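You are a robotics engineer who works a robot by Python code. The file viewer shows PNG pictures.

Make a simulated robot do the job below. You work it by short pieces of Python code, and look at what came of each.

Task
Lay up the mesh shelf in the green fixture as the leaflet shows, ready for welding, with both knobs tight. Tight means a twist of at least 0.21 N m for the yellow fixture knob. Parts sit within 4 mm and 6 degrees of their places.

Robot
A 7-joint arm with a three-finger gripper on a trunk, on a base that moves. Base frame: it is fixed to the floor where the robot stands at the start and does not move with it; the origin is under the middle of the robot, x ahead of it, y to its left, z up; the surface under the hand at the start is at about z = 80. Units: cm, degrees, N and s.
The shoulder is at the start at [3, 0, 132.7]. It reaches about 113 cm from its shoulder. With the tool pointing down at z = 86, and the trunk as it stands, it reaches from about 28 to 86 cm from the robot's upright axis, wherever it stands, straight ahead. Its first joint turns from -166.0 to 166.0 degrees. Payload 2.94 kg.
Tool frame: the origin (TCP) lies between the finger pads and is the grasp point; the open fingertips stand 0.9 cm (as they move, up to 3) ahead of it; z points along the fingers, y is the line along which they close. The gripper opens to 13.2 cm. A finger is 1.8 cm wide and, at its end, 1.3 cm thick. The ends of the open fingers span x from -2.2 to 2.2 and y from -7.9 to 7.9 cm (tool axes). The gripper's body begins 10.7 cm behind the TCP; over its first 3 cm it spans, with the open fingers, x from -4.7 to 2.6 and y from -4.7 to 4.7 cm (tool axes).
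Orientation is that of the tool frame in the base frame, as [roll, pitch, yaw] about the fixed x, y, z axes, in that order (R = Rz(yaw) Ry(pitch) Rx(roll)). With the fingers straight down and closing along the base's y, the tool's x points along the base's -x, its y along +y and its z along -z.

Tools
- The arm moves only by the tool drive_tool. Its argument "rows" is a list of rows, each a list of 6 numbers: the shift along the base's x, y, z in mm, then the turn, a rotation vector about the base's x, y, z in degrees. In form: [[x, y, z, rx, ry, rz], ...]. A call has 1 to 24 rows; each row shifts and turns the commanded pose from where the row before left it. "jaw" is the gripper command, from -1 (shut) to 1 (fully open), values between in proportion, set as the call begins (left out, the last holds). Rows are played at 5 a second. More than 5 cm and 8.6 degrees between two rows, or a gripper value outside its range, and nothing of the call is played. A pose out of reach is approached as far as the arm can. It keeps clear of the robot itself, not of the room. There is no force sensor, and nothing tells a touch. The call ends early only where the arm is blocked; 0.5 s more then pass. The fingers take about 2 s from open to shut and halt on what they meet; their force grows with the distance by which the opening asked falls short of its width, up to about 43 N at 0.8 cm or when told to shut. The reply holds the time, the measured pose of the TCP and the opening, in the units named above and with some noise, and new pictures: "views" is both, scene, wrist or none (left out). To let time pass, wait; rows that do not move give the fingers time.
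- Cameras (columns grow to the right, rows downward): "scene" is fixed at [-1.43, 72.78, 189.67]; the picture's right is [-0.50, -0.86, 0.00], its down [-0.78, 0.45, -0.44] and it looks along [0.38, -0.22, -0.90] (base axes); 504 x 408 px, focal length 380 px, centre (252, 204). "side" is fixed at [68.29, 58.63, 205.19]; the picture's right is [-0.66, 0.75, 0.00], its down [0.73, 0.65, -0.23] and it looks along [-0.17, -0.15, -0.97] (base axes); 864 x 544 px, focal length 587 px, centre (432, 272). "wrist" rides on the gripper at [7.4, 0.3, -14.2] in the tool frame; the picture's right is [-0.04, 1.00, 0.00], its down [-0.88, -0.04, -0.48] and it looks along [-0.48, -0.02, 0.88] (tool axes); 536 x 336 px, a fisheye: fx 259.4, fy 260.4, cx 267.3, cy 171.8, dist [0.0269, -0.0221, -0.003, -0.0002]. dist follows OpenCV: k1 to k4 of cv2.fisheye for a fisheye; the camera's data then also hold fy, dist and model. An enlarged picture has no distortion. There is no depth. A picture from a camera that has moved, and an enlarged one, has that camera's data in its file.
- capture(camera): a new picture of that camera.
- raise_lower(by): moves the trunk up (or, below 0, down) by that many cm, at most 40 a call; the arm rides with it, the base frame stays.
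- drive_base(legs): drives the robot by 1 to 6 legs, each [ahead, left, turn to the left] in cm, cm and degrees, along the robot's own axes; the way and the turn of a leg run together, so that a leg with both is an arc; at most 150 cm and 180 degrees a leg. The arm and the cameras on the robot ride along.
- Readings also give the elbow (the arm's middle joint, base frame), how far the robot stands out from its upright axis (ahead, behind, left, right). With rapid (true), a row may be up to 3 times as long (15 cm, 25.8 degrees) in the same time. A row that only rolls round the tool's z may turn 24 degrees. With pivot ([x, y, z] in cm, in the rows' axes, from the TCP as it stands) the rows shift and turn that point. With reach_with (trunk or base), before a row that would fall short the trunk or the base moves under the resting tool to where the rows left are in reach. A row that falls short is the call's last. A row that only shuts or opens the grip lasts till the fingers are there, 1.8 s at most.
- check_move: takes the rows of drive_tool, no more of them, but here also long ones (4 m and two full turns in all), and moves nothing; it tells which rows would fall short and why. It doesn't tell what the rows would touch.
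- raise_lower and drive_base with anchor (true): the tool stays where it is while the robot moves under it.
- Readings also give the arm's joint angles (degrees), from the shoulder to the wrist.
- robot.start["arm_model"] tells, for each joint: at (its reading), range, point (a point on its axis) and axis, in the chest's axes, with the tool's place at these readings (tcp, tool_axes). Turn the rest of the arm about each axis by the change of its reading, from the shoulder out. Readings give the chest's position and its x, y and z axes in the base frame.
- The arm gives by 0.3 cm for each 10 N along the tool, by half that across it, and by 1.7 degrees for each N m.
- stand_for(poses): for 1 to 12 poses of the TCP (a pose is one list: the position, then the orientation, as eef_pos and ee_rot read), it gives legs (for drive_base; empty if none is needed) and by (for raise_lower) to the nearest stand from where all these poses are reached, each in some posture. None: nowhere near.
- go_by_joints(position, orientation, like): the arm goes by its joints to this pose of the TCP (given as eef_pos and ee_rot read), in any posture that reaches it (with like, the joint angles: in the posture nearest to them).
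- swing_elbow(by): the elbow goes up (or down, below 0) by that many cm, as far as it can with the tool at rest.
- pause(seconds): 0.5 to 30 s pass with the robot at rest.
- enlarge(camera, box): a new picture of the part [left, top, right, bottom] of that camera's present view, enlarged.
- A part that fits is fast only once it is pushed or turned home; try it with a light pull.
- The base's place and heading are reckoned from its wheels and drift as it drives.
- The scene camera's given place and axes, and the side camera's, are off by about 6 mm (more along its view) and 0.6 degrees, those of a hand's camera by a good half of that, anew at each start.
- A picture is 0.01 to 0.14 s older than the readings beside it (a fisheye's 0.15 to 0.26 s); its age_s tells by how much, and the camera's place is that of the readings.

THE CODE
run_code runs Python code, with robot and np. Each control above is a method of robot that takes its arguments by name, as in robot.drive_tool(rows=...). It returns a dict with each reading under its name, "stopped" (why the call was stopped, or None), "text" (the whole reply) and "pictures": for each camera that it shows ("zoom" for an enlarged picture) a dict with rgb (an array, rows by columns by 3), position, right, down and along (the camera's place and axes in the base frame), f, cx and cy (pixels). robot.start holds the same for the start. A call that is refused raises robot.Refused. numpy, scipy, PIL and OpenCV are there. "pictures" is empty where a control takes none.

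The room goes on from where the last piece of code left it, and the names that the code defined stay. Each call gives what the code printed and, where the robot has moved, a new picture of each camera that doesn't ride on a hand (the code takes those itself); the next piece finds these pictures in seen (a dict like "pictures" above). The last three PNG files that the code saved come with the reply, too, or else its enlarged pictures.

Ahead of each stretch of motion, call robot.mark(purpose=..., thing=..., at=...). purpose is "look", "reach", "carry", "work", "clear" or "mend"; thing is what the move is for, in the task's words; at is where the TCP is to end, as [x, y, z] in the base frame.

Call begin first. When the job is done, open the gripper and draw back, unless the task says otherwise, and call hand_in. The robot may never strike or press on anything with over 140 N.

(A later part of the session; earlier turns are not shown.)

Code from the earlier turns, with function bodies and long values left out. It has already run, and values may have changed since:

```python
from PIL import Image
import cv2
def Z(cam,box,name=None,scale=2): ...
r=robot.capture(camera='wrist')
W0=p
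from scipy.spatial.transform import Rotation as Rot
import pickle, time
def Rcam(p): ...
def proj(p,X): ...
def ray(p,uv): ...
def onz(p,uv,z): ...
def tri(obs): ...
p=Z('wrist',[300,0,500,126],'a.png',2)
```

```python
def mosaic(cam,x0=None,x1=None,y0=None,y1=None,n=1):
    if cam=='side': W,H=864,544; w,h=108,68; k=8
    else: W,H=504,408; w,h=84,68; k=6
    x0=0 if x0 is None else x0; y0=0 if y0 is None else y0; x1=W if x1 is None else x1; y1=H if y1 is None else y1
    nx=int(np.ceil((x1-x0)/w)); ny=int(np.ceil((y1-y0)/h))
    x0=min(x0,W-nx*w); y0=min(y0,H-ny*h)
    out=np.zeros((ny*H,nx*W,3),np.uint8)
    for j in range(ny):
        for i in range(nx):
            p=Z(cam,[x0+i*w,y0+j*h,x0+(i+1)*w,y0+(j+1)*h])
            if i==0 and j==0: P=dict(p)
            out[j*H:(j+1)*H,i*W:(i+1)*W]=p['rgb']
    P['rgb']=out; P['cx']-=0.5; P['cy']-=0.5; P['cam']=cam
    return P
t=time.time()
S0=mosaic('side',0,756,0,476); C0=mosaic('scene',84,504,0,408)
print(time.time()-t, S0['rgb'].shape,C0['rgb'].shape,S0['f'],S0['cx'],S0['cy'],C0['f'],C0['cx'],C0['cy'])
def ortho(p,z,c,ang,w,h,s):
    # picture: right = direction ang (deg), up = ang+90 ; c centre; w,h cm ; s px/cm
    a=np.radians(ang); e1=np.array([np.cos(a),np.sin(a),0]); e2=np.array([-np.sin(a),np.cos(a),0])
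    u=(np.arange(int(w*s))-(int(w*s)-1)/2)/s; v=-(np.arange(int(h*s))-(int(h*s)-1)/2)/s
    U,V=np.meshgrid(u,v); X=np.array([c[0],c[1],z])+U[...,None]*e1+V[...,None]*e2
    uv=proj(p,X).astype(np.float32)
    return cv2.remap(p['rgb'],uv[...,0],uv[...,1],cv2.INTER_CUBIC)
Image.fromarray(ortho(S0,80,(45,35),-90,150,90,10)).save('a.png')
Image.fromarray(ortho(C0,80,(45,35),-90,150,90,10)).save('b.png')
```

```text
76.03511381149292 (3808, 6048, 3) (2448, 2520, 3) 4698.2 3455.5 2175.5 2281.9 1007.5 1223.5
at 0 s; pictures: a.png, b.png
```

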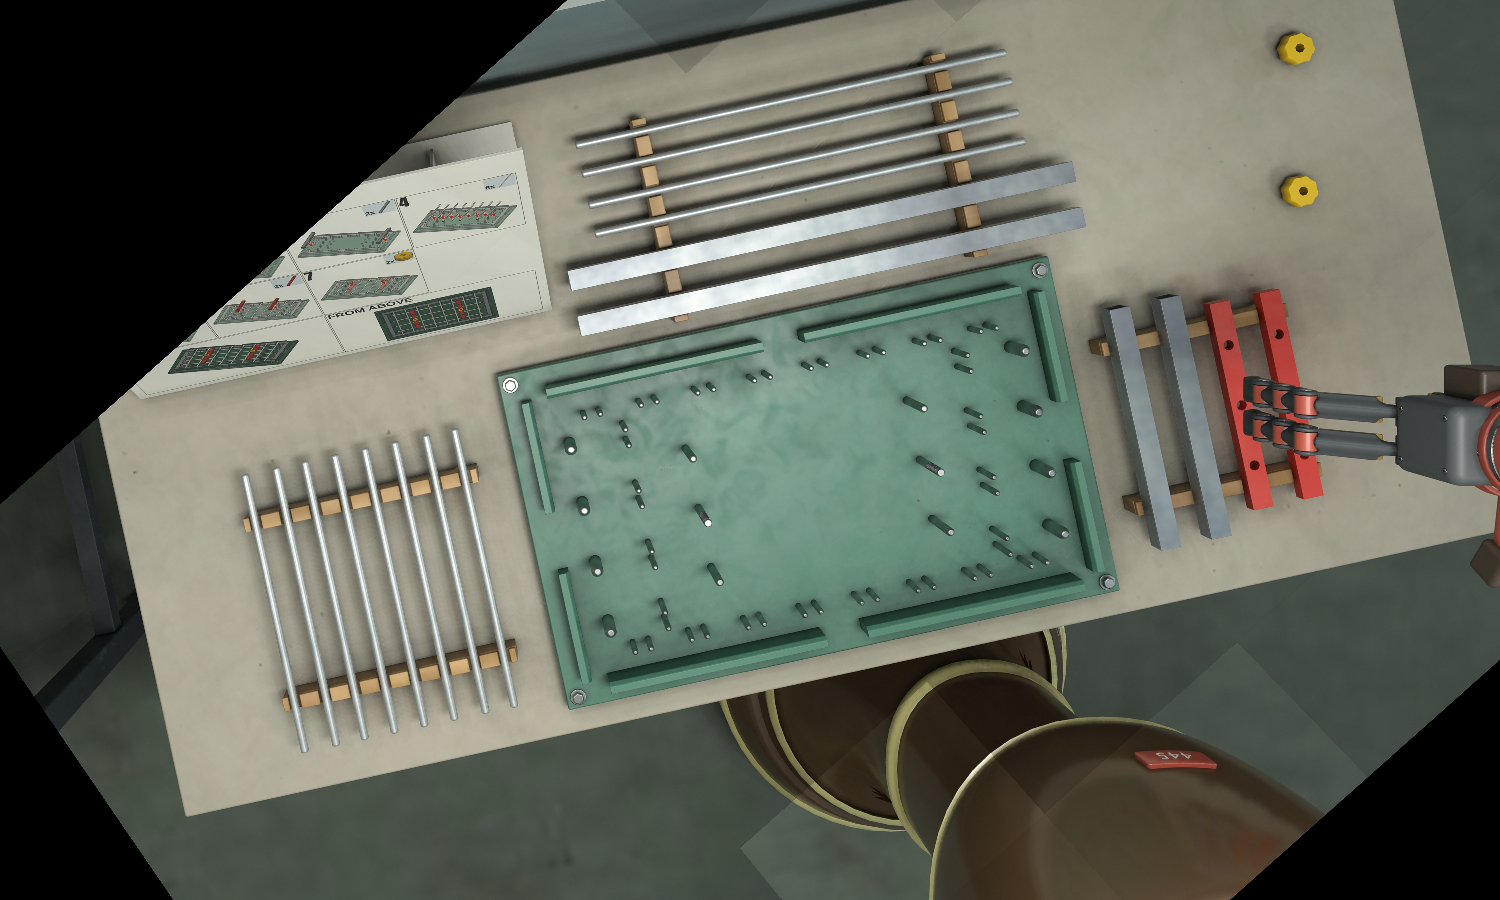

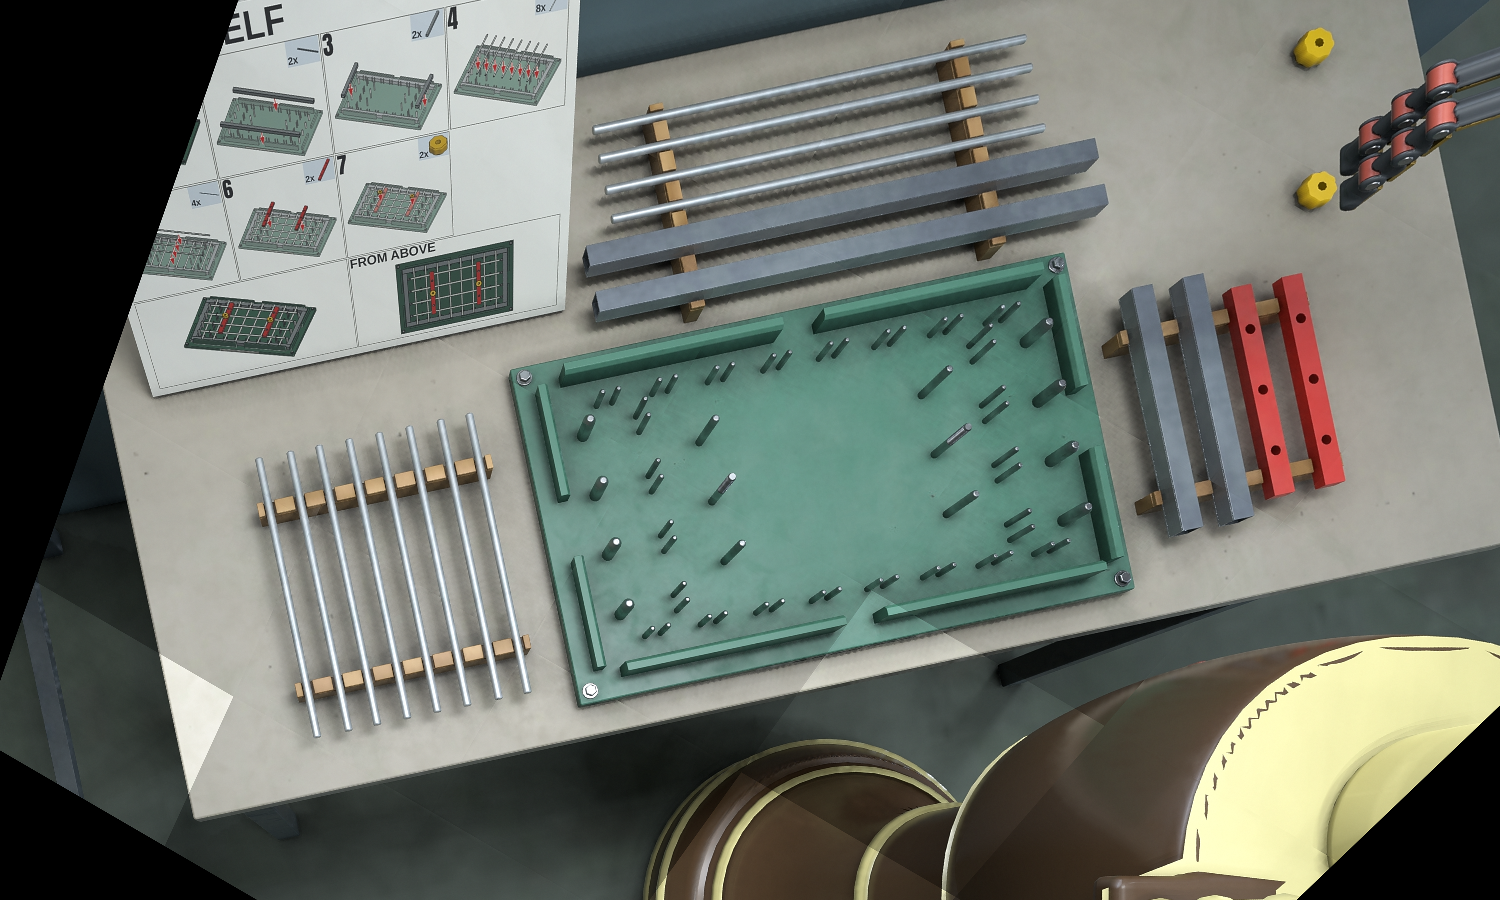

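```python
pickle.dump((S0,C0,W0),open('start.pkl','wb'))
Image.fromarray(ortho(S0,84,(41.8,29.6),-77.8,60,38,25)).save('a.png')
Image.fromarray(ortho(C0,84,(41.0,29.6),-77.8,60,38,25)).save('b.png')
```

```text
at 0 s; pictures: a.png, b.png
```

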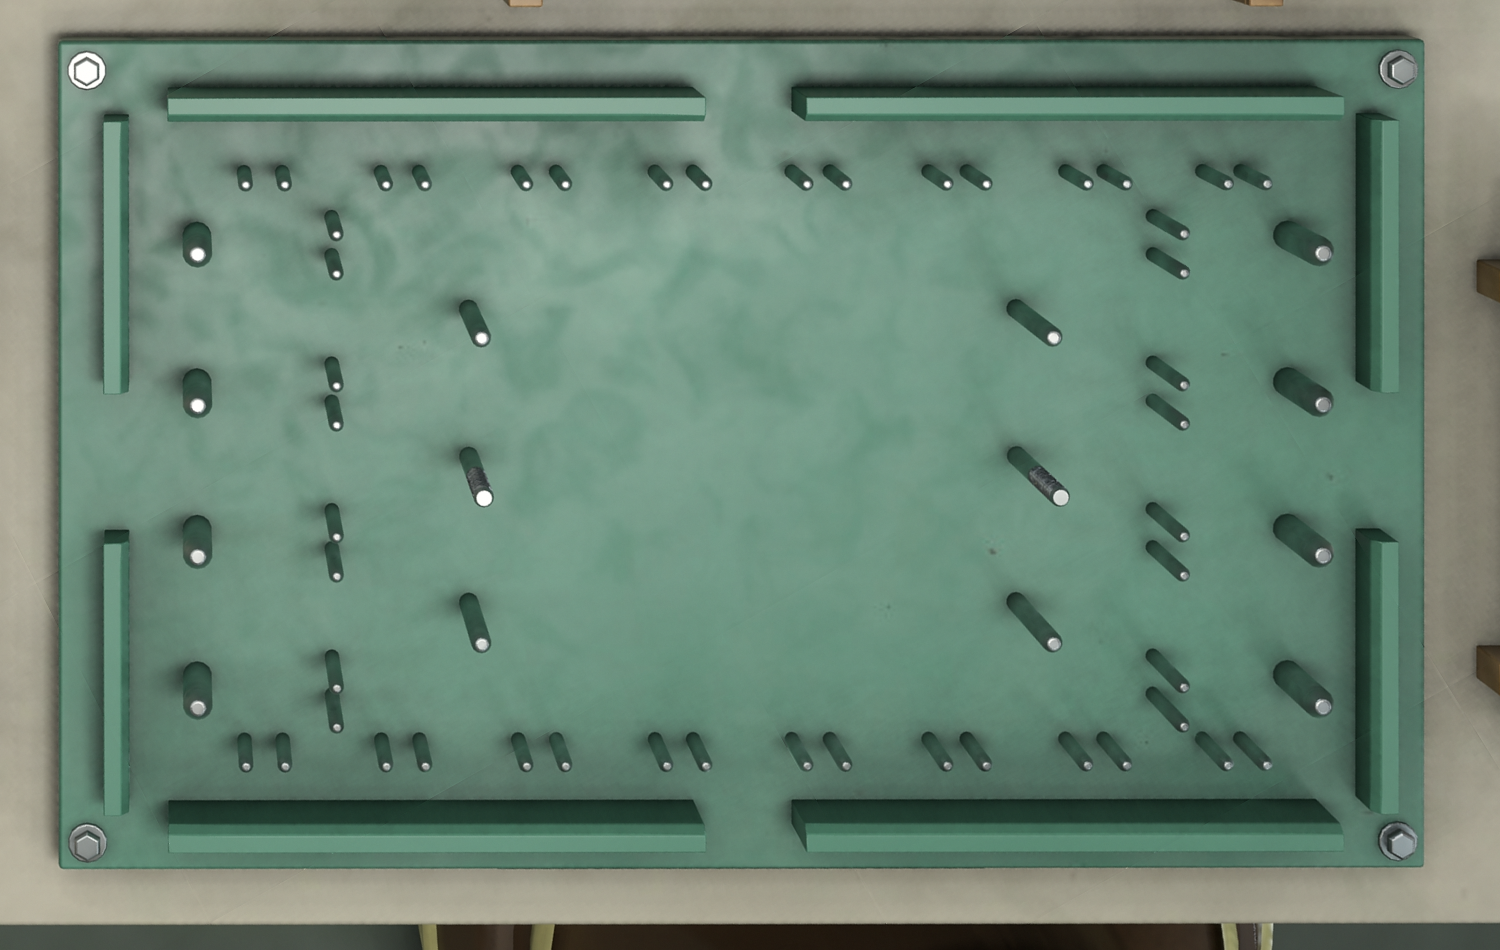

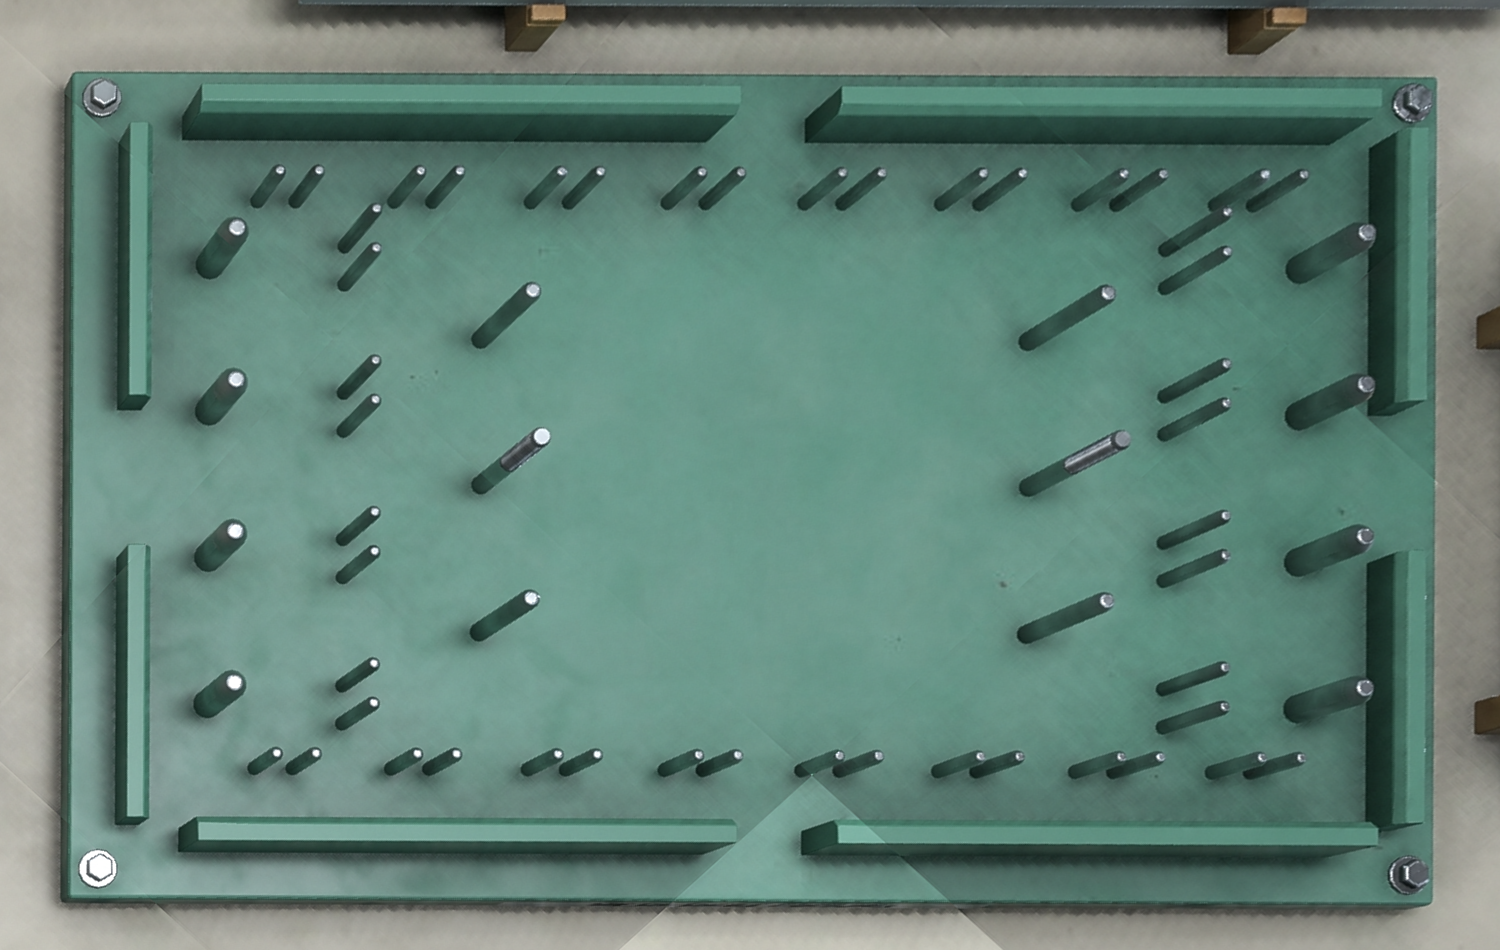

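```python
from scipy.optimize import least_squares
def o2w(px,z,c,ang,w,h,s):
    a=np.radians(ang); e1=np.array([np.cos(a),np.sin(a),0]); e2=np.array([-np.sin(a),np.cos(a),0])
    px=np.asarray(px,float)
    u=(px[...,0]-(int(w*s)-1)/2)/s; v=-(px[...,1]-(int(h*s)-1)/2)/s
    return np.array([c[0],c[1],z])+u[...,None]*e1+v[...,None]*e2
names=[];sS=[];sC=[]
xsS=[245,285,386,425,526,566,666,706,807,846,947,987,1087,1127,1228,1267]
xsC=[280,319,421,460,561,600,701,740,842,882,983,1022,1124,1163,1265,1304]
for k in range(16):
    names.append(('c',k,1)); sS.append((xsS[k],184.5-k/15)); sC.append((xsC[k],170+4*k/15))
    names.append(('c',k,-1)); sS.append((xsS[k]+0.5,766.5-k*1.5/15)); sC.append((xsC[k]-3.5,753+5*k/15))
ysS=[235,274,386,425,537,576,688,727]; ysC=[208,248,360,399,511,550,663,702]
for k in range(8):
    names.append(('l',7-k,-1)); sS.append((336.5,ysS[k])); sC.append((376.5-k*2.5/7,ysC[k]))
    names.append(('l',7-k,1)); sS.append((1185,ysS[k]-1)); sC.append((1228-k*3/7,ysC[k]+4))
for k in range(4):
    names.append(('s',3-k,-1)); sS.append((198,254.5+151*k)); sC.append((237-k,227.5+151.5*k))
    names.append(('s',3-k,1)); sS.append((1323.5,253.5+151*k)); sC.append((1366.5-k*.7,232+152*k))
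for n,a,b in [(('g',1,-1),(482,338),(533,290)),(('g',-1,-1),(482,645),(531,598)),(('g',1,1),(1054,338),(1108,293)),(('g',-1,1),(1054,644),(1106,600)),
              (('t',0,-1),(484,498),(541,436)),(('t',0,1),(1061,497),(1122,439)),
              (('b',1,-1),(86,72),(104,93)),(('b',-1,-1),(87,847),(100,866)),(('b',1,1),(1402,71),(1417,100)),(('b',-1,1),(1402,843),(1414,873))]:
    names.append(n); sS.append(a); sC.append(b)
uvS=proj(S0,o2w(sS,84,(41.8,29.6),-77.8,60,38,25)); uvC=proj(C0,o2w(sC,84,(41.0,29.6),-77.8,60,38,25))
def blob(p,X,r,it=3,s=80):
    # centre of a bright horizontal disc of radius r near X (3d); returns uv
    X=np.array(X,float)
    w=max(4*r,1.0)
    im=ortho(p,X[2],X[:2],0,w,w,s).astype(float)
    g=im[...,0]*0.6+im[...,2]*0.4
    n=g.shape[0]; yy,xx=np.mgrid[:n,:n]; c=np.array([(n-1)/2]*2)
    for i in range(it):
        d=np.hypot(xx-c[0],yy-c[1])/s
        hi=np.percentile(g[d<r*0.9],70); lo=np.percentile(g[(d>r*1.1)&(d<r*1.5)],50)
        wgt=np.clip((g-(lo+0.45*(hi-lo)))/(0.3*(hi-lo)+1e-6),0,1)*(d<r*1.35)
        if wgt.sum()==0: break
        c=np.array([(wgt*xx).sum(),(wgt*yy).sum()])/wgt.sum()
    return proj(p,o2w(c,X[2],X[:2],0,w,w,s)),hi-lo
rad={'c':.135,'l':.135,'s':.26,'g':.23,'t':.29}
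for uv,p in((uvS,S0),(uvC,C0)):
    for i,n in enumerate(names):
        if n[0]=='b': continue
        uv[i]=blob(p,onz(p,uv[i],85),rad[n[0]])[0]
keys=['a','g','b','c','d','e','m','n','p','q','hc','hl','hs','hg','ht','hb','g2']
M0=dict(a=5.5,g=.77,b=11.4,c=16.5,d=5.9,e=22,m=11,n=5.9,p=26,q=15.4,hc=0,hl=.8,hs=.8,hg=2.3,ht=3.3,hb=-2.5,g2=.77)
def loc(n,M):
    t,k,s=n
    if t=='c': return [(k//2-3.5)*M['a']+(1 if k%2 else -1)*M['g'],s*M['b'],M['hc']]
    if t=='l': return [s*M['c'],(k//2-1.5)*M['d']+(1 if k%2 else -1)*M['g2'],M['hl']]
    if t=='s': return [s*M['e'],(k-1.5)*M['d'],M['hs']]
    if t=='g': return [s*M['m'],k*M['n'],M['hg']]
    if t=='t': return [s*M['m'],0,M['ht']]
    if t=='b': return [s*M['p'],k*M['q'],M['hb']]
def f2w(L,F):
    return np.asarray(L,float)@Rot.from_euler('z',F[3],degrees=True).as_matrix().T+F[:3]
def adj(p,d):
    q=dict(p); R=Rcam(p)@Rot.from_rotvec(np.radians(d[3:6])).as_matrix().T
    q['position']=np.array(p['position'])+d[:3]; q['right'],q['down'],q['along']=R; return q
wt=np.array([0.3 if n[0]=='b' else 1 for n in names])[:,None]
def res(x):
    M=dict(zip(keys,x[:len(keys)])); F=x[len(keys):len(keys)+4]; dS=x[-12:-6]; dC=x[-6:]
    X=f2w([loc(n,M) for n in names],F)
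    return np.concatenate([((proj(adj(S0,dS),X)-uvS)*wt).ravel()/0.5,((proj(adj(C0,dC),X)-uvC)*wt).ravel()/0.4,dS/.6,dC/.6,[M['hc']*100]])
x0=np.r_[[M0[k] for k in keys],41.5,29.5,84.5,-77.8,np.zeros(12)]
sol=least_squares(res,x0,loss='soft_l1'); x=sol.x
M=dict(zip(keys,x[:len(keys)])); F=x[len(keys):len(keys)+4]; dS=x[-12:-6]; dC=x[-6:]
print({k:round(v,3) for k,v in M.items()},F,dS,dC); r=res(x); print(np.std(r[:len(names)*2])*.5,np.std(r[len(names)*2:len(names)*4])*.4)
```

```text
{'a': np.float64(5.582), 'g': np.float64(0.777), 'b': np.float64(11.575), 'c': np.float64(16.746), 'd': np.float64(5.977), 'e': np.float64(22.243), 'm': np.float64(11.165), 'n': np.float64(5.976), 'p': np.float64(26.726), 'q': np.float64(15.727), 'hc': np.float64(0.0), 'hl': np.float64(0.808), 'hs': np.float64(0.79), 'hg': np.float64(2.298), 'ht': np.float64(3.283), 'hb': np.float64(-2.528), 'g2': np.float64(0.777)} [ 41.571  29.12   84.611 -77.741] [-0.034 -0.276 -0.087 -0.041  0.177  0.006] [0.034 0.276 0.087 0.087 0.126 0.359]
0.19232820437732845 0.18524982032698617
at 0 s; pictures: none, as the robot has not moved
```

```python
def WZ(box):
    p=Z('wrist',box); p=dict(p); p['cx']-=.5; p['cy']-=.5; return p
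WA=[WZ(b) for b in ([330,0,410,70],[330,60,410,130],[390,0,470,70],[390,50,470,120],[450,10,520,100])]
Xp=f2w([loc(n,M) for n in names],F)
ims=[]
for p in WA:
    im=p['rgb'].copy()
    for uv in proj(p,Xp): 
        if np.all(np.abs(uv)<2000): cv2.circle(im,(int(uv[0]),int(uv[1])),3,(255,0,0),1)
    ims.append(im); print(p['f'],p['cx'],p['cy'],im.shape)
Image.fromarray(np.vstack([np.hstack(ims[:3]),np.hstack(ims[3:]+[ims[0]*0])])).save('a.png')
```

```text
1128.4 -293.0 1000.4 (536, 536, 3)
1319.0 -327.9 712.8 (536, 536, 3)
752.3 -405.5 831.9 (536, 536, 3)
927.0 -479.1 671.4 (536, 536, 3)
297.1 -101.8 636.4 (536, 536, 3)
at 0 s; pictures: a.png
```

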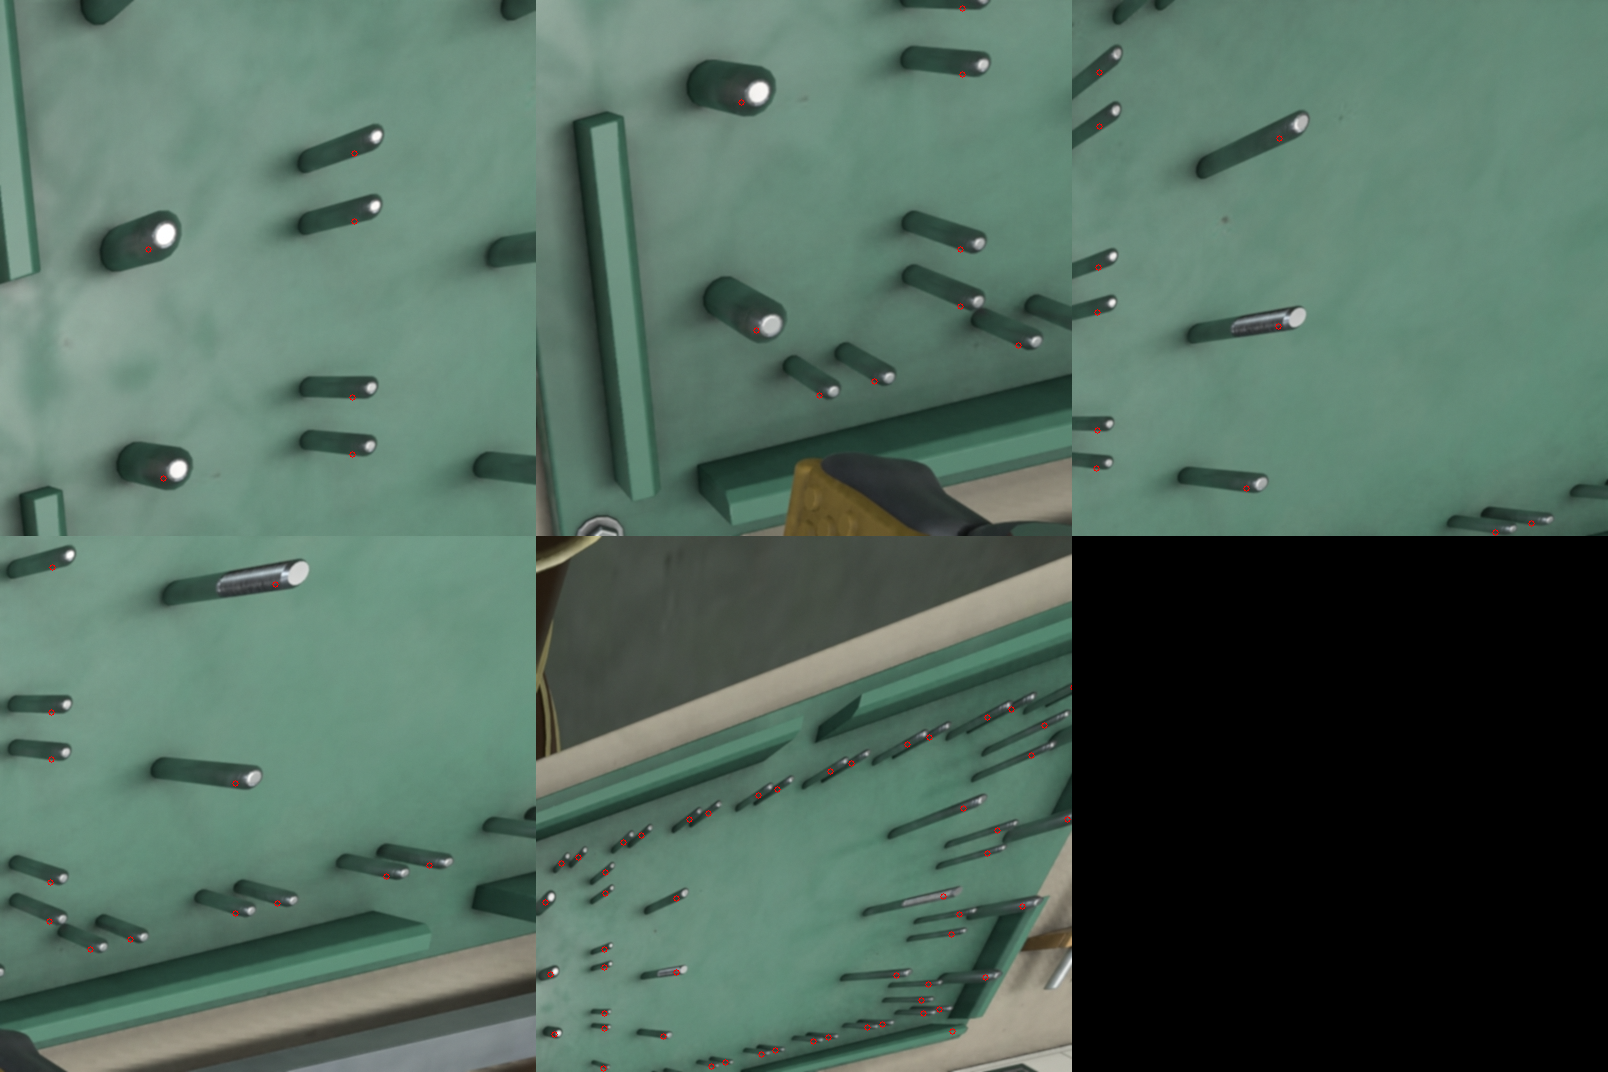

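```python
sc=np.mean([5.6/M['a'],6/M['d'],16.8/M['c'],11.2/M['m']]); print(sc)
MM={k:v*sc for k,v in M.items()}; print({k:round(float(v),3) for k,v in MM.items()})
def T_of(R,t): T=np.eye(4);T[:3,:3]=R;T[:3,3]=t;return T
def camT(p): return T_of(Rcam(p).T,p['position'])
def withT(p,T):
    q=dict(p); q['position']=T[:3,3].copy(); q['right'],q['down'],q['along']=T[:3,:3].T.copy(); return q
def tf(T,X): return np.asarray(X,float)@T[:3,:3].T+T[:3,3]
inv=np.linalg.inv
TBF0=T_of(Rot.from_euler('z',F[3],degrees=True).as_matrix(),F[:3])
TS=inv(TBF0)@camT(adj(S0,dS)); TS[:3,3]*=sc
TC=inv(TBF0)@camT(adj(C0,dC)); TC[:3,3]*=sc
S=withT(S0,TS); C=withT(C0,TC)
PL=np.array([loc(n,MM) for n in names])
print(np.abs(proj(S,PL)-uvS).mean(),np.abs(proj(C,PL)-uvC).mean())
def dT(d): return T_of(Rot.from_rotvec(np.radians(d[3:6])).as_matrix(),d[:3])
def fit_wrist(pics,T0,search=0.9,skip=(),verbose=True,draw=None):
    # pics: enlarged wrist pictures of one pose; T0: guess of camera pose in the fixture frame
    ok=[i for i,n in enumerate(names) if n[0]!='b' and n not in skip]
    T=T0.copy()
    if search>0:
        sc_={}
        gs=[cv2.GaussianBlur(p['rgb'][...,0].astype(np.float32),(0,0),2)-cv2.GaussianBlur(p['rgb'][...,0].astype(np.float32),(0,0),8) for p in pics]
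        best=(-1e9,None)
        for dz in (-.4,0,.4) if search>0.5 else (0,):
         for dx in np.arange(-search,search+.01,.06):
          for dy in np.arange(-search,search+.01,.06):
            T1=T0.copy();T1[:3,3]+=[dx,dy,dz]; s=0
            for p,g in zip(pics,gs):
                uv=np.round(proj(withT(p,T1),PL[ok])).astype(int); h,w=g.shape
                m=(uv[:,0]>=0)&(uv[:,0]<w)&(uv[:,1]>=0)&(uv[:,1]<h); s+=np.clip(g[uv[m,1],uv[m,0]],-10,50).sum()
            if s>best[0]: best=(s,T1)
        T=best[1]
    for it in range(3):
        obs=[]
        for p in pics:
            q=withT(p,T); h,w=p['rgb'].shape[:2]
            for i in ok:
                if (PL[i]-q['position'])@q['along']<2: continue
                uv=proj(q,PL[i])
                if not(12<uv[0]<w-12 and 12<uv[1]<h-12): continue
                d=PL[i]-q['position']
                if -d[2]/np.linalg.norm(d)<0.6: continue
                u2,con=blob(q,PL[i],rad[names[i][0]])
                if con>25: obs.append((p,i,u2))
        def rs(d):
            T1=T@dT(d)
            return np.concatenate([(onz(withT(p,T1),u2,PL[i,2])-PL[i])[:2] for p,i,u2 in obs]+[d*0.002])/0.01
        s=least_squares(rs,np.zeros(6),loss='cauchy'); T=T@dT(s.x)
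    e=np.linalg.norm(s.fun[:-6].reshape(-1,2),axis=1)*0.01
    if verbose: print('pins',len(obs),'inl',(e<.03).sum(),'med err',np.median(e).round(4))
    return T,[(p,i,u2) for (p,i,u2),ee in zip(obs,e) if ee<0.04]
TW,ob=fit_wrist(WA[:4],inv(TBF0)@camT(WA[0]))
TBF1=camT(WA[0])@inv(TW)
print(TBF1, Rot.from_matrix(TBF1[:3,:3]).as_euler('xyz',degrees=True))
```

```text
1.0033335567710369
{'a': 5.601, 'g': 0.779, 'b': 11.614, 'c': 16.802, 'd': 5.997, 'e': 22.317, 'm': 11.202, 'n': 5.996, 'p': 26.815, 'q': 15.779, 'hc': 0.0, 'hl': 0.811, 'hs': 0.793, 'hg': 2.306, 'ht': 3.294, 'hb': -2.536, 'g2': 0.779}
0.15780268014753168 0.13770306038468955
pins 37 inl 37 med err 0.0079
[[ 0.21   0.978  0.008 41.323]
 [-0.978  0.21   0.003 29.407]
 [ 0.001 -0.008  1.    85.074]
 [ 0.     0.     0.     1.   ]] [ -0.475  -0.07  -77.864]
at 0 s; pictures: none, as the robot has not moved
```

```python
from PIL import ImageDraw
def view(p,z,c,w,h,s,tick=1,label=''):
    im=Image.fromarray(ortho(p,z,c,0,w,h,s)); d=ImageDraw.Draw(im)
    W_,H_=im.size
    for u in np.arange(np.ceil((c[0]-w/2)/tick)*tick,c[0]+w/2,tick):
        x=(u-c[0])*s+(W_-1)/2; d.line([x,0,x,8],fill=(255,255,0)); d.line([x,H_-8,x,H_],fill=(255,255,0)); d.text((x+2,8),'%g'%round(u,2),fill=(255,255,0))
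    for v in np.arange(np.ceil((c[1]-h/2)/tick)*tick,c[1]+h/2,tick):
        y=-(v-c[1])*s+(H_-1)/2; d.line([0,y,8,y],fill=(255,255,0)); d.line([W_-8,y,W_,y],fill=(255,255,0)); d.text((10,y-5),'%g'%round(v,2),fill=(255,255,0))
    if label: d.text((40,25),label,fill=(255,0,255))
    return np.array(im)
def save(a,n): Image.fromarray(a).save(n)
# plane sweep for table / plate texture
def sweep(c,w,h,zs,s=20):
    out=[]
    for z in zs:
        a=ortho(S,z,c,0,w,h,s).astype(np.float32).mean(2); b=ortho(C,z,c,0,w,h,s).astype(np.float32).mean(2)
        a=cv2.GaussianBlur(a,(0,0),1.5)-cv2.GaussianBlur(a,(0,0),6); b=cv2.GaussianBlur(b,(0,0),1.5)-cv2.GaussianBlur(b,(0,0),6)
        out.append((a*b).sum()/np.sqrt((a*a).sum()*(b*b).sum()))
    out=np.array(out); return zs[out.argmax()],out.max()
print('plate',sweep((8.5,-4),6,6,np.arange(-5,-2,.02)))
print('table',sweep((40,15),14,8,np.arange(-6,-3,.02)),sweep((-58,0),5,20,np.arange(-6,-3,.02)))
save(np.hstack([view(S,-0.3,(0,13),10,9,80),view(C,-0.3,(0,13),10,9,80)]),'a.png')
save(np.hstack([view(S,-0.3,(24,0),10,9,80),view(C,-0.3,(24,0),10,9,80)]),'b.png')
save(view(S,-1,(0,10),125,66,13,5),'c.png')
```

```text
plate (np.float64(-2.980000000000043), np.float32(0.75793123))
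table (np.float64(-3.0200000000000635), np.float32(0.1814017)) (np.float64(-4.660000000000029), np.float32(0.55656606))
at 0 s; pictures: a.png, b.png, c.png
```

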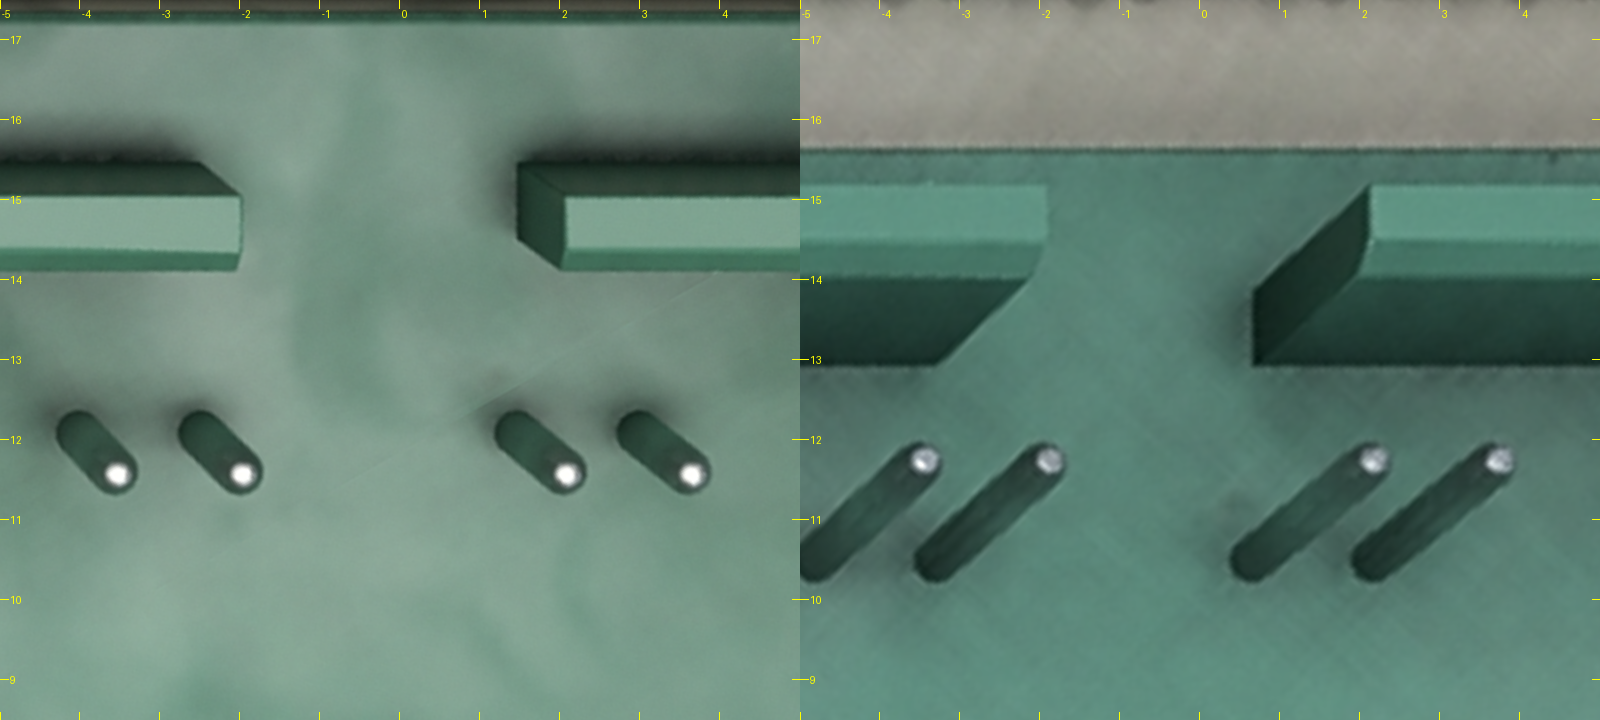

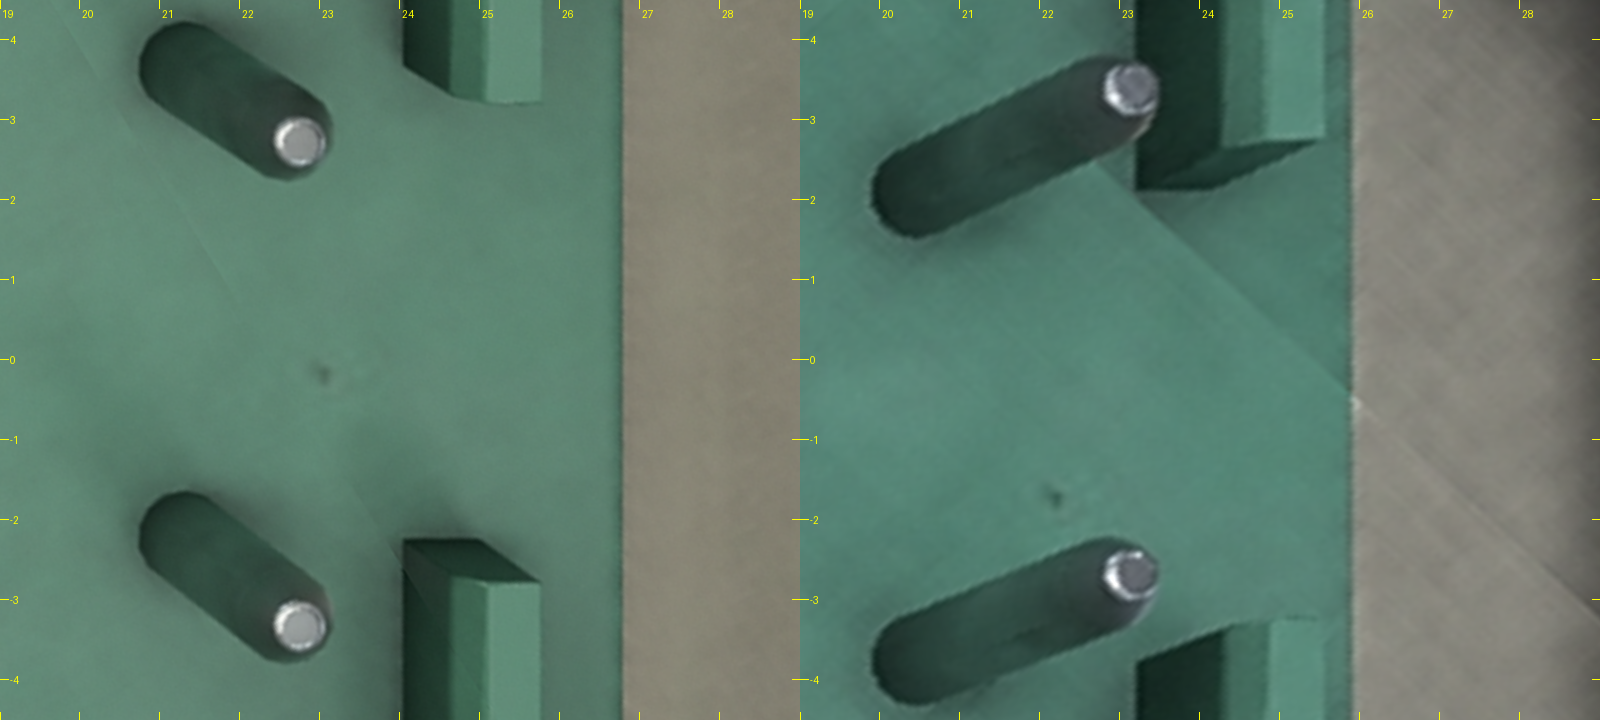

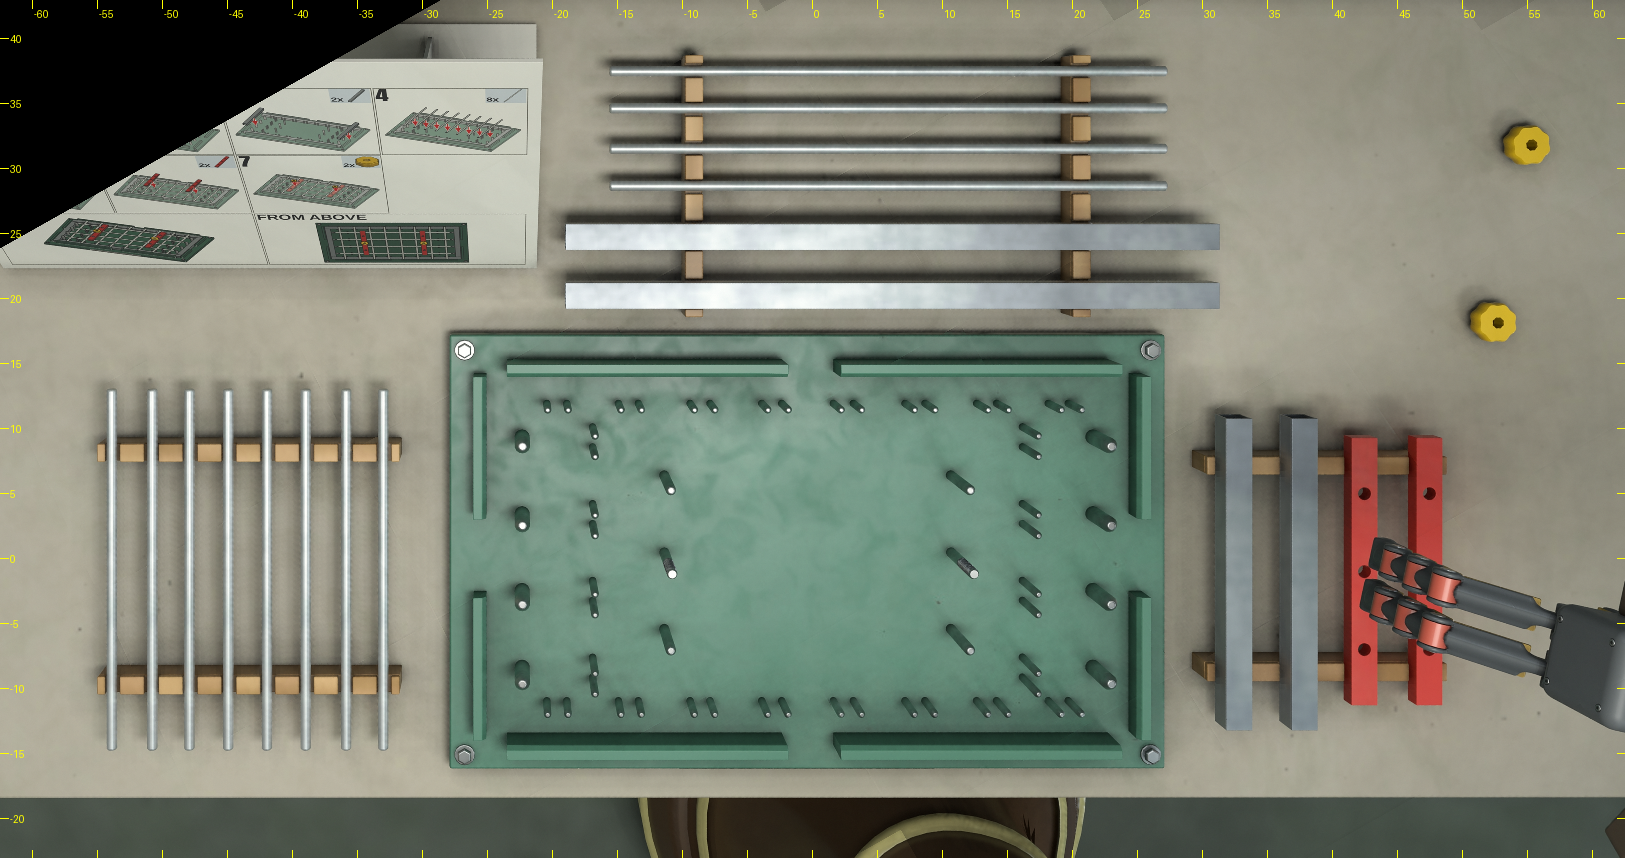

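```python
def tp(z,a,b,P=None,Q=None):
    P=P or S; Q=Q or C
    X,e=tri([(P,proj(P,[a[0],a[1],z])),(Q,proj(Q,[b[0],b[1],z]))]); return X.round(3),round(e[0],3)
print('pin base',tp(-.3,(1.46,12.1),(0.65,10.47)),'spot',tp(-.3,(23.05,-.2),(22.2,-1.72)))
print('fence top',tp(-.3,(2.08,15.03),(2.14,15.18)),tp(-.3,(2.08,14.38),(2.14,14.48)),'chamfer low',tp(-.3,(2.02,14.12),(1.96,14.02)))
print('end fence',tp(-.3,(25.1,-2.78),(24.87,-3.22)),tp(-.3,(25.76,-2.78),(25.57,-3.22)),tp(-.3,(24.02,-2.24),(23.2,-3.8)))
def both(z,c,w,h,s,tick=1,P=None,Q=None,vert=False): return (np.vstack if vert else np.hstack)([view(P or S,z,c,w,h,s,tick),view(Q or C,z,c,w,h,s,tick)])
save(both(-0.5,(-14,28.5),14,22,50),'a.png')
save(both(-0.5,(26,28.5),14,22,50),'b.png')
save(both(-0.5,(39,0),22,28,36),'c.png')
```

```text
pin base (array([ 2.039, 11.623, -3.108]), 0.015) spot (array([24.08 , -0.928, -2.987]), 0.01)
fence top (array([ 2.023, 15.068, -0.059]), 0.007) (array([ 2.048, 14.404, -0.127]), 0.004) chamfer low (array([ 2.053, 14.096, -0.474]), 0.004)
end fence (array([25.41 , -3.005, -1.056]), 0.01) (array([26.079, -3.007, -1.031]), 0.026) (array([25.112, -3.04 , -3.033]), 0.034)
at 0 s; pictures: a.png, b.png, c.png
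```

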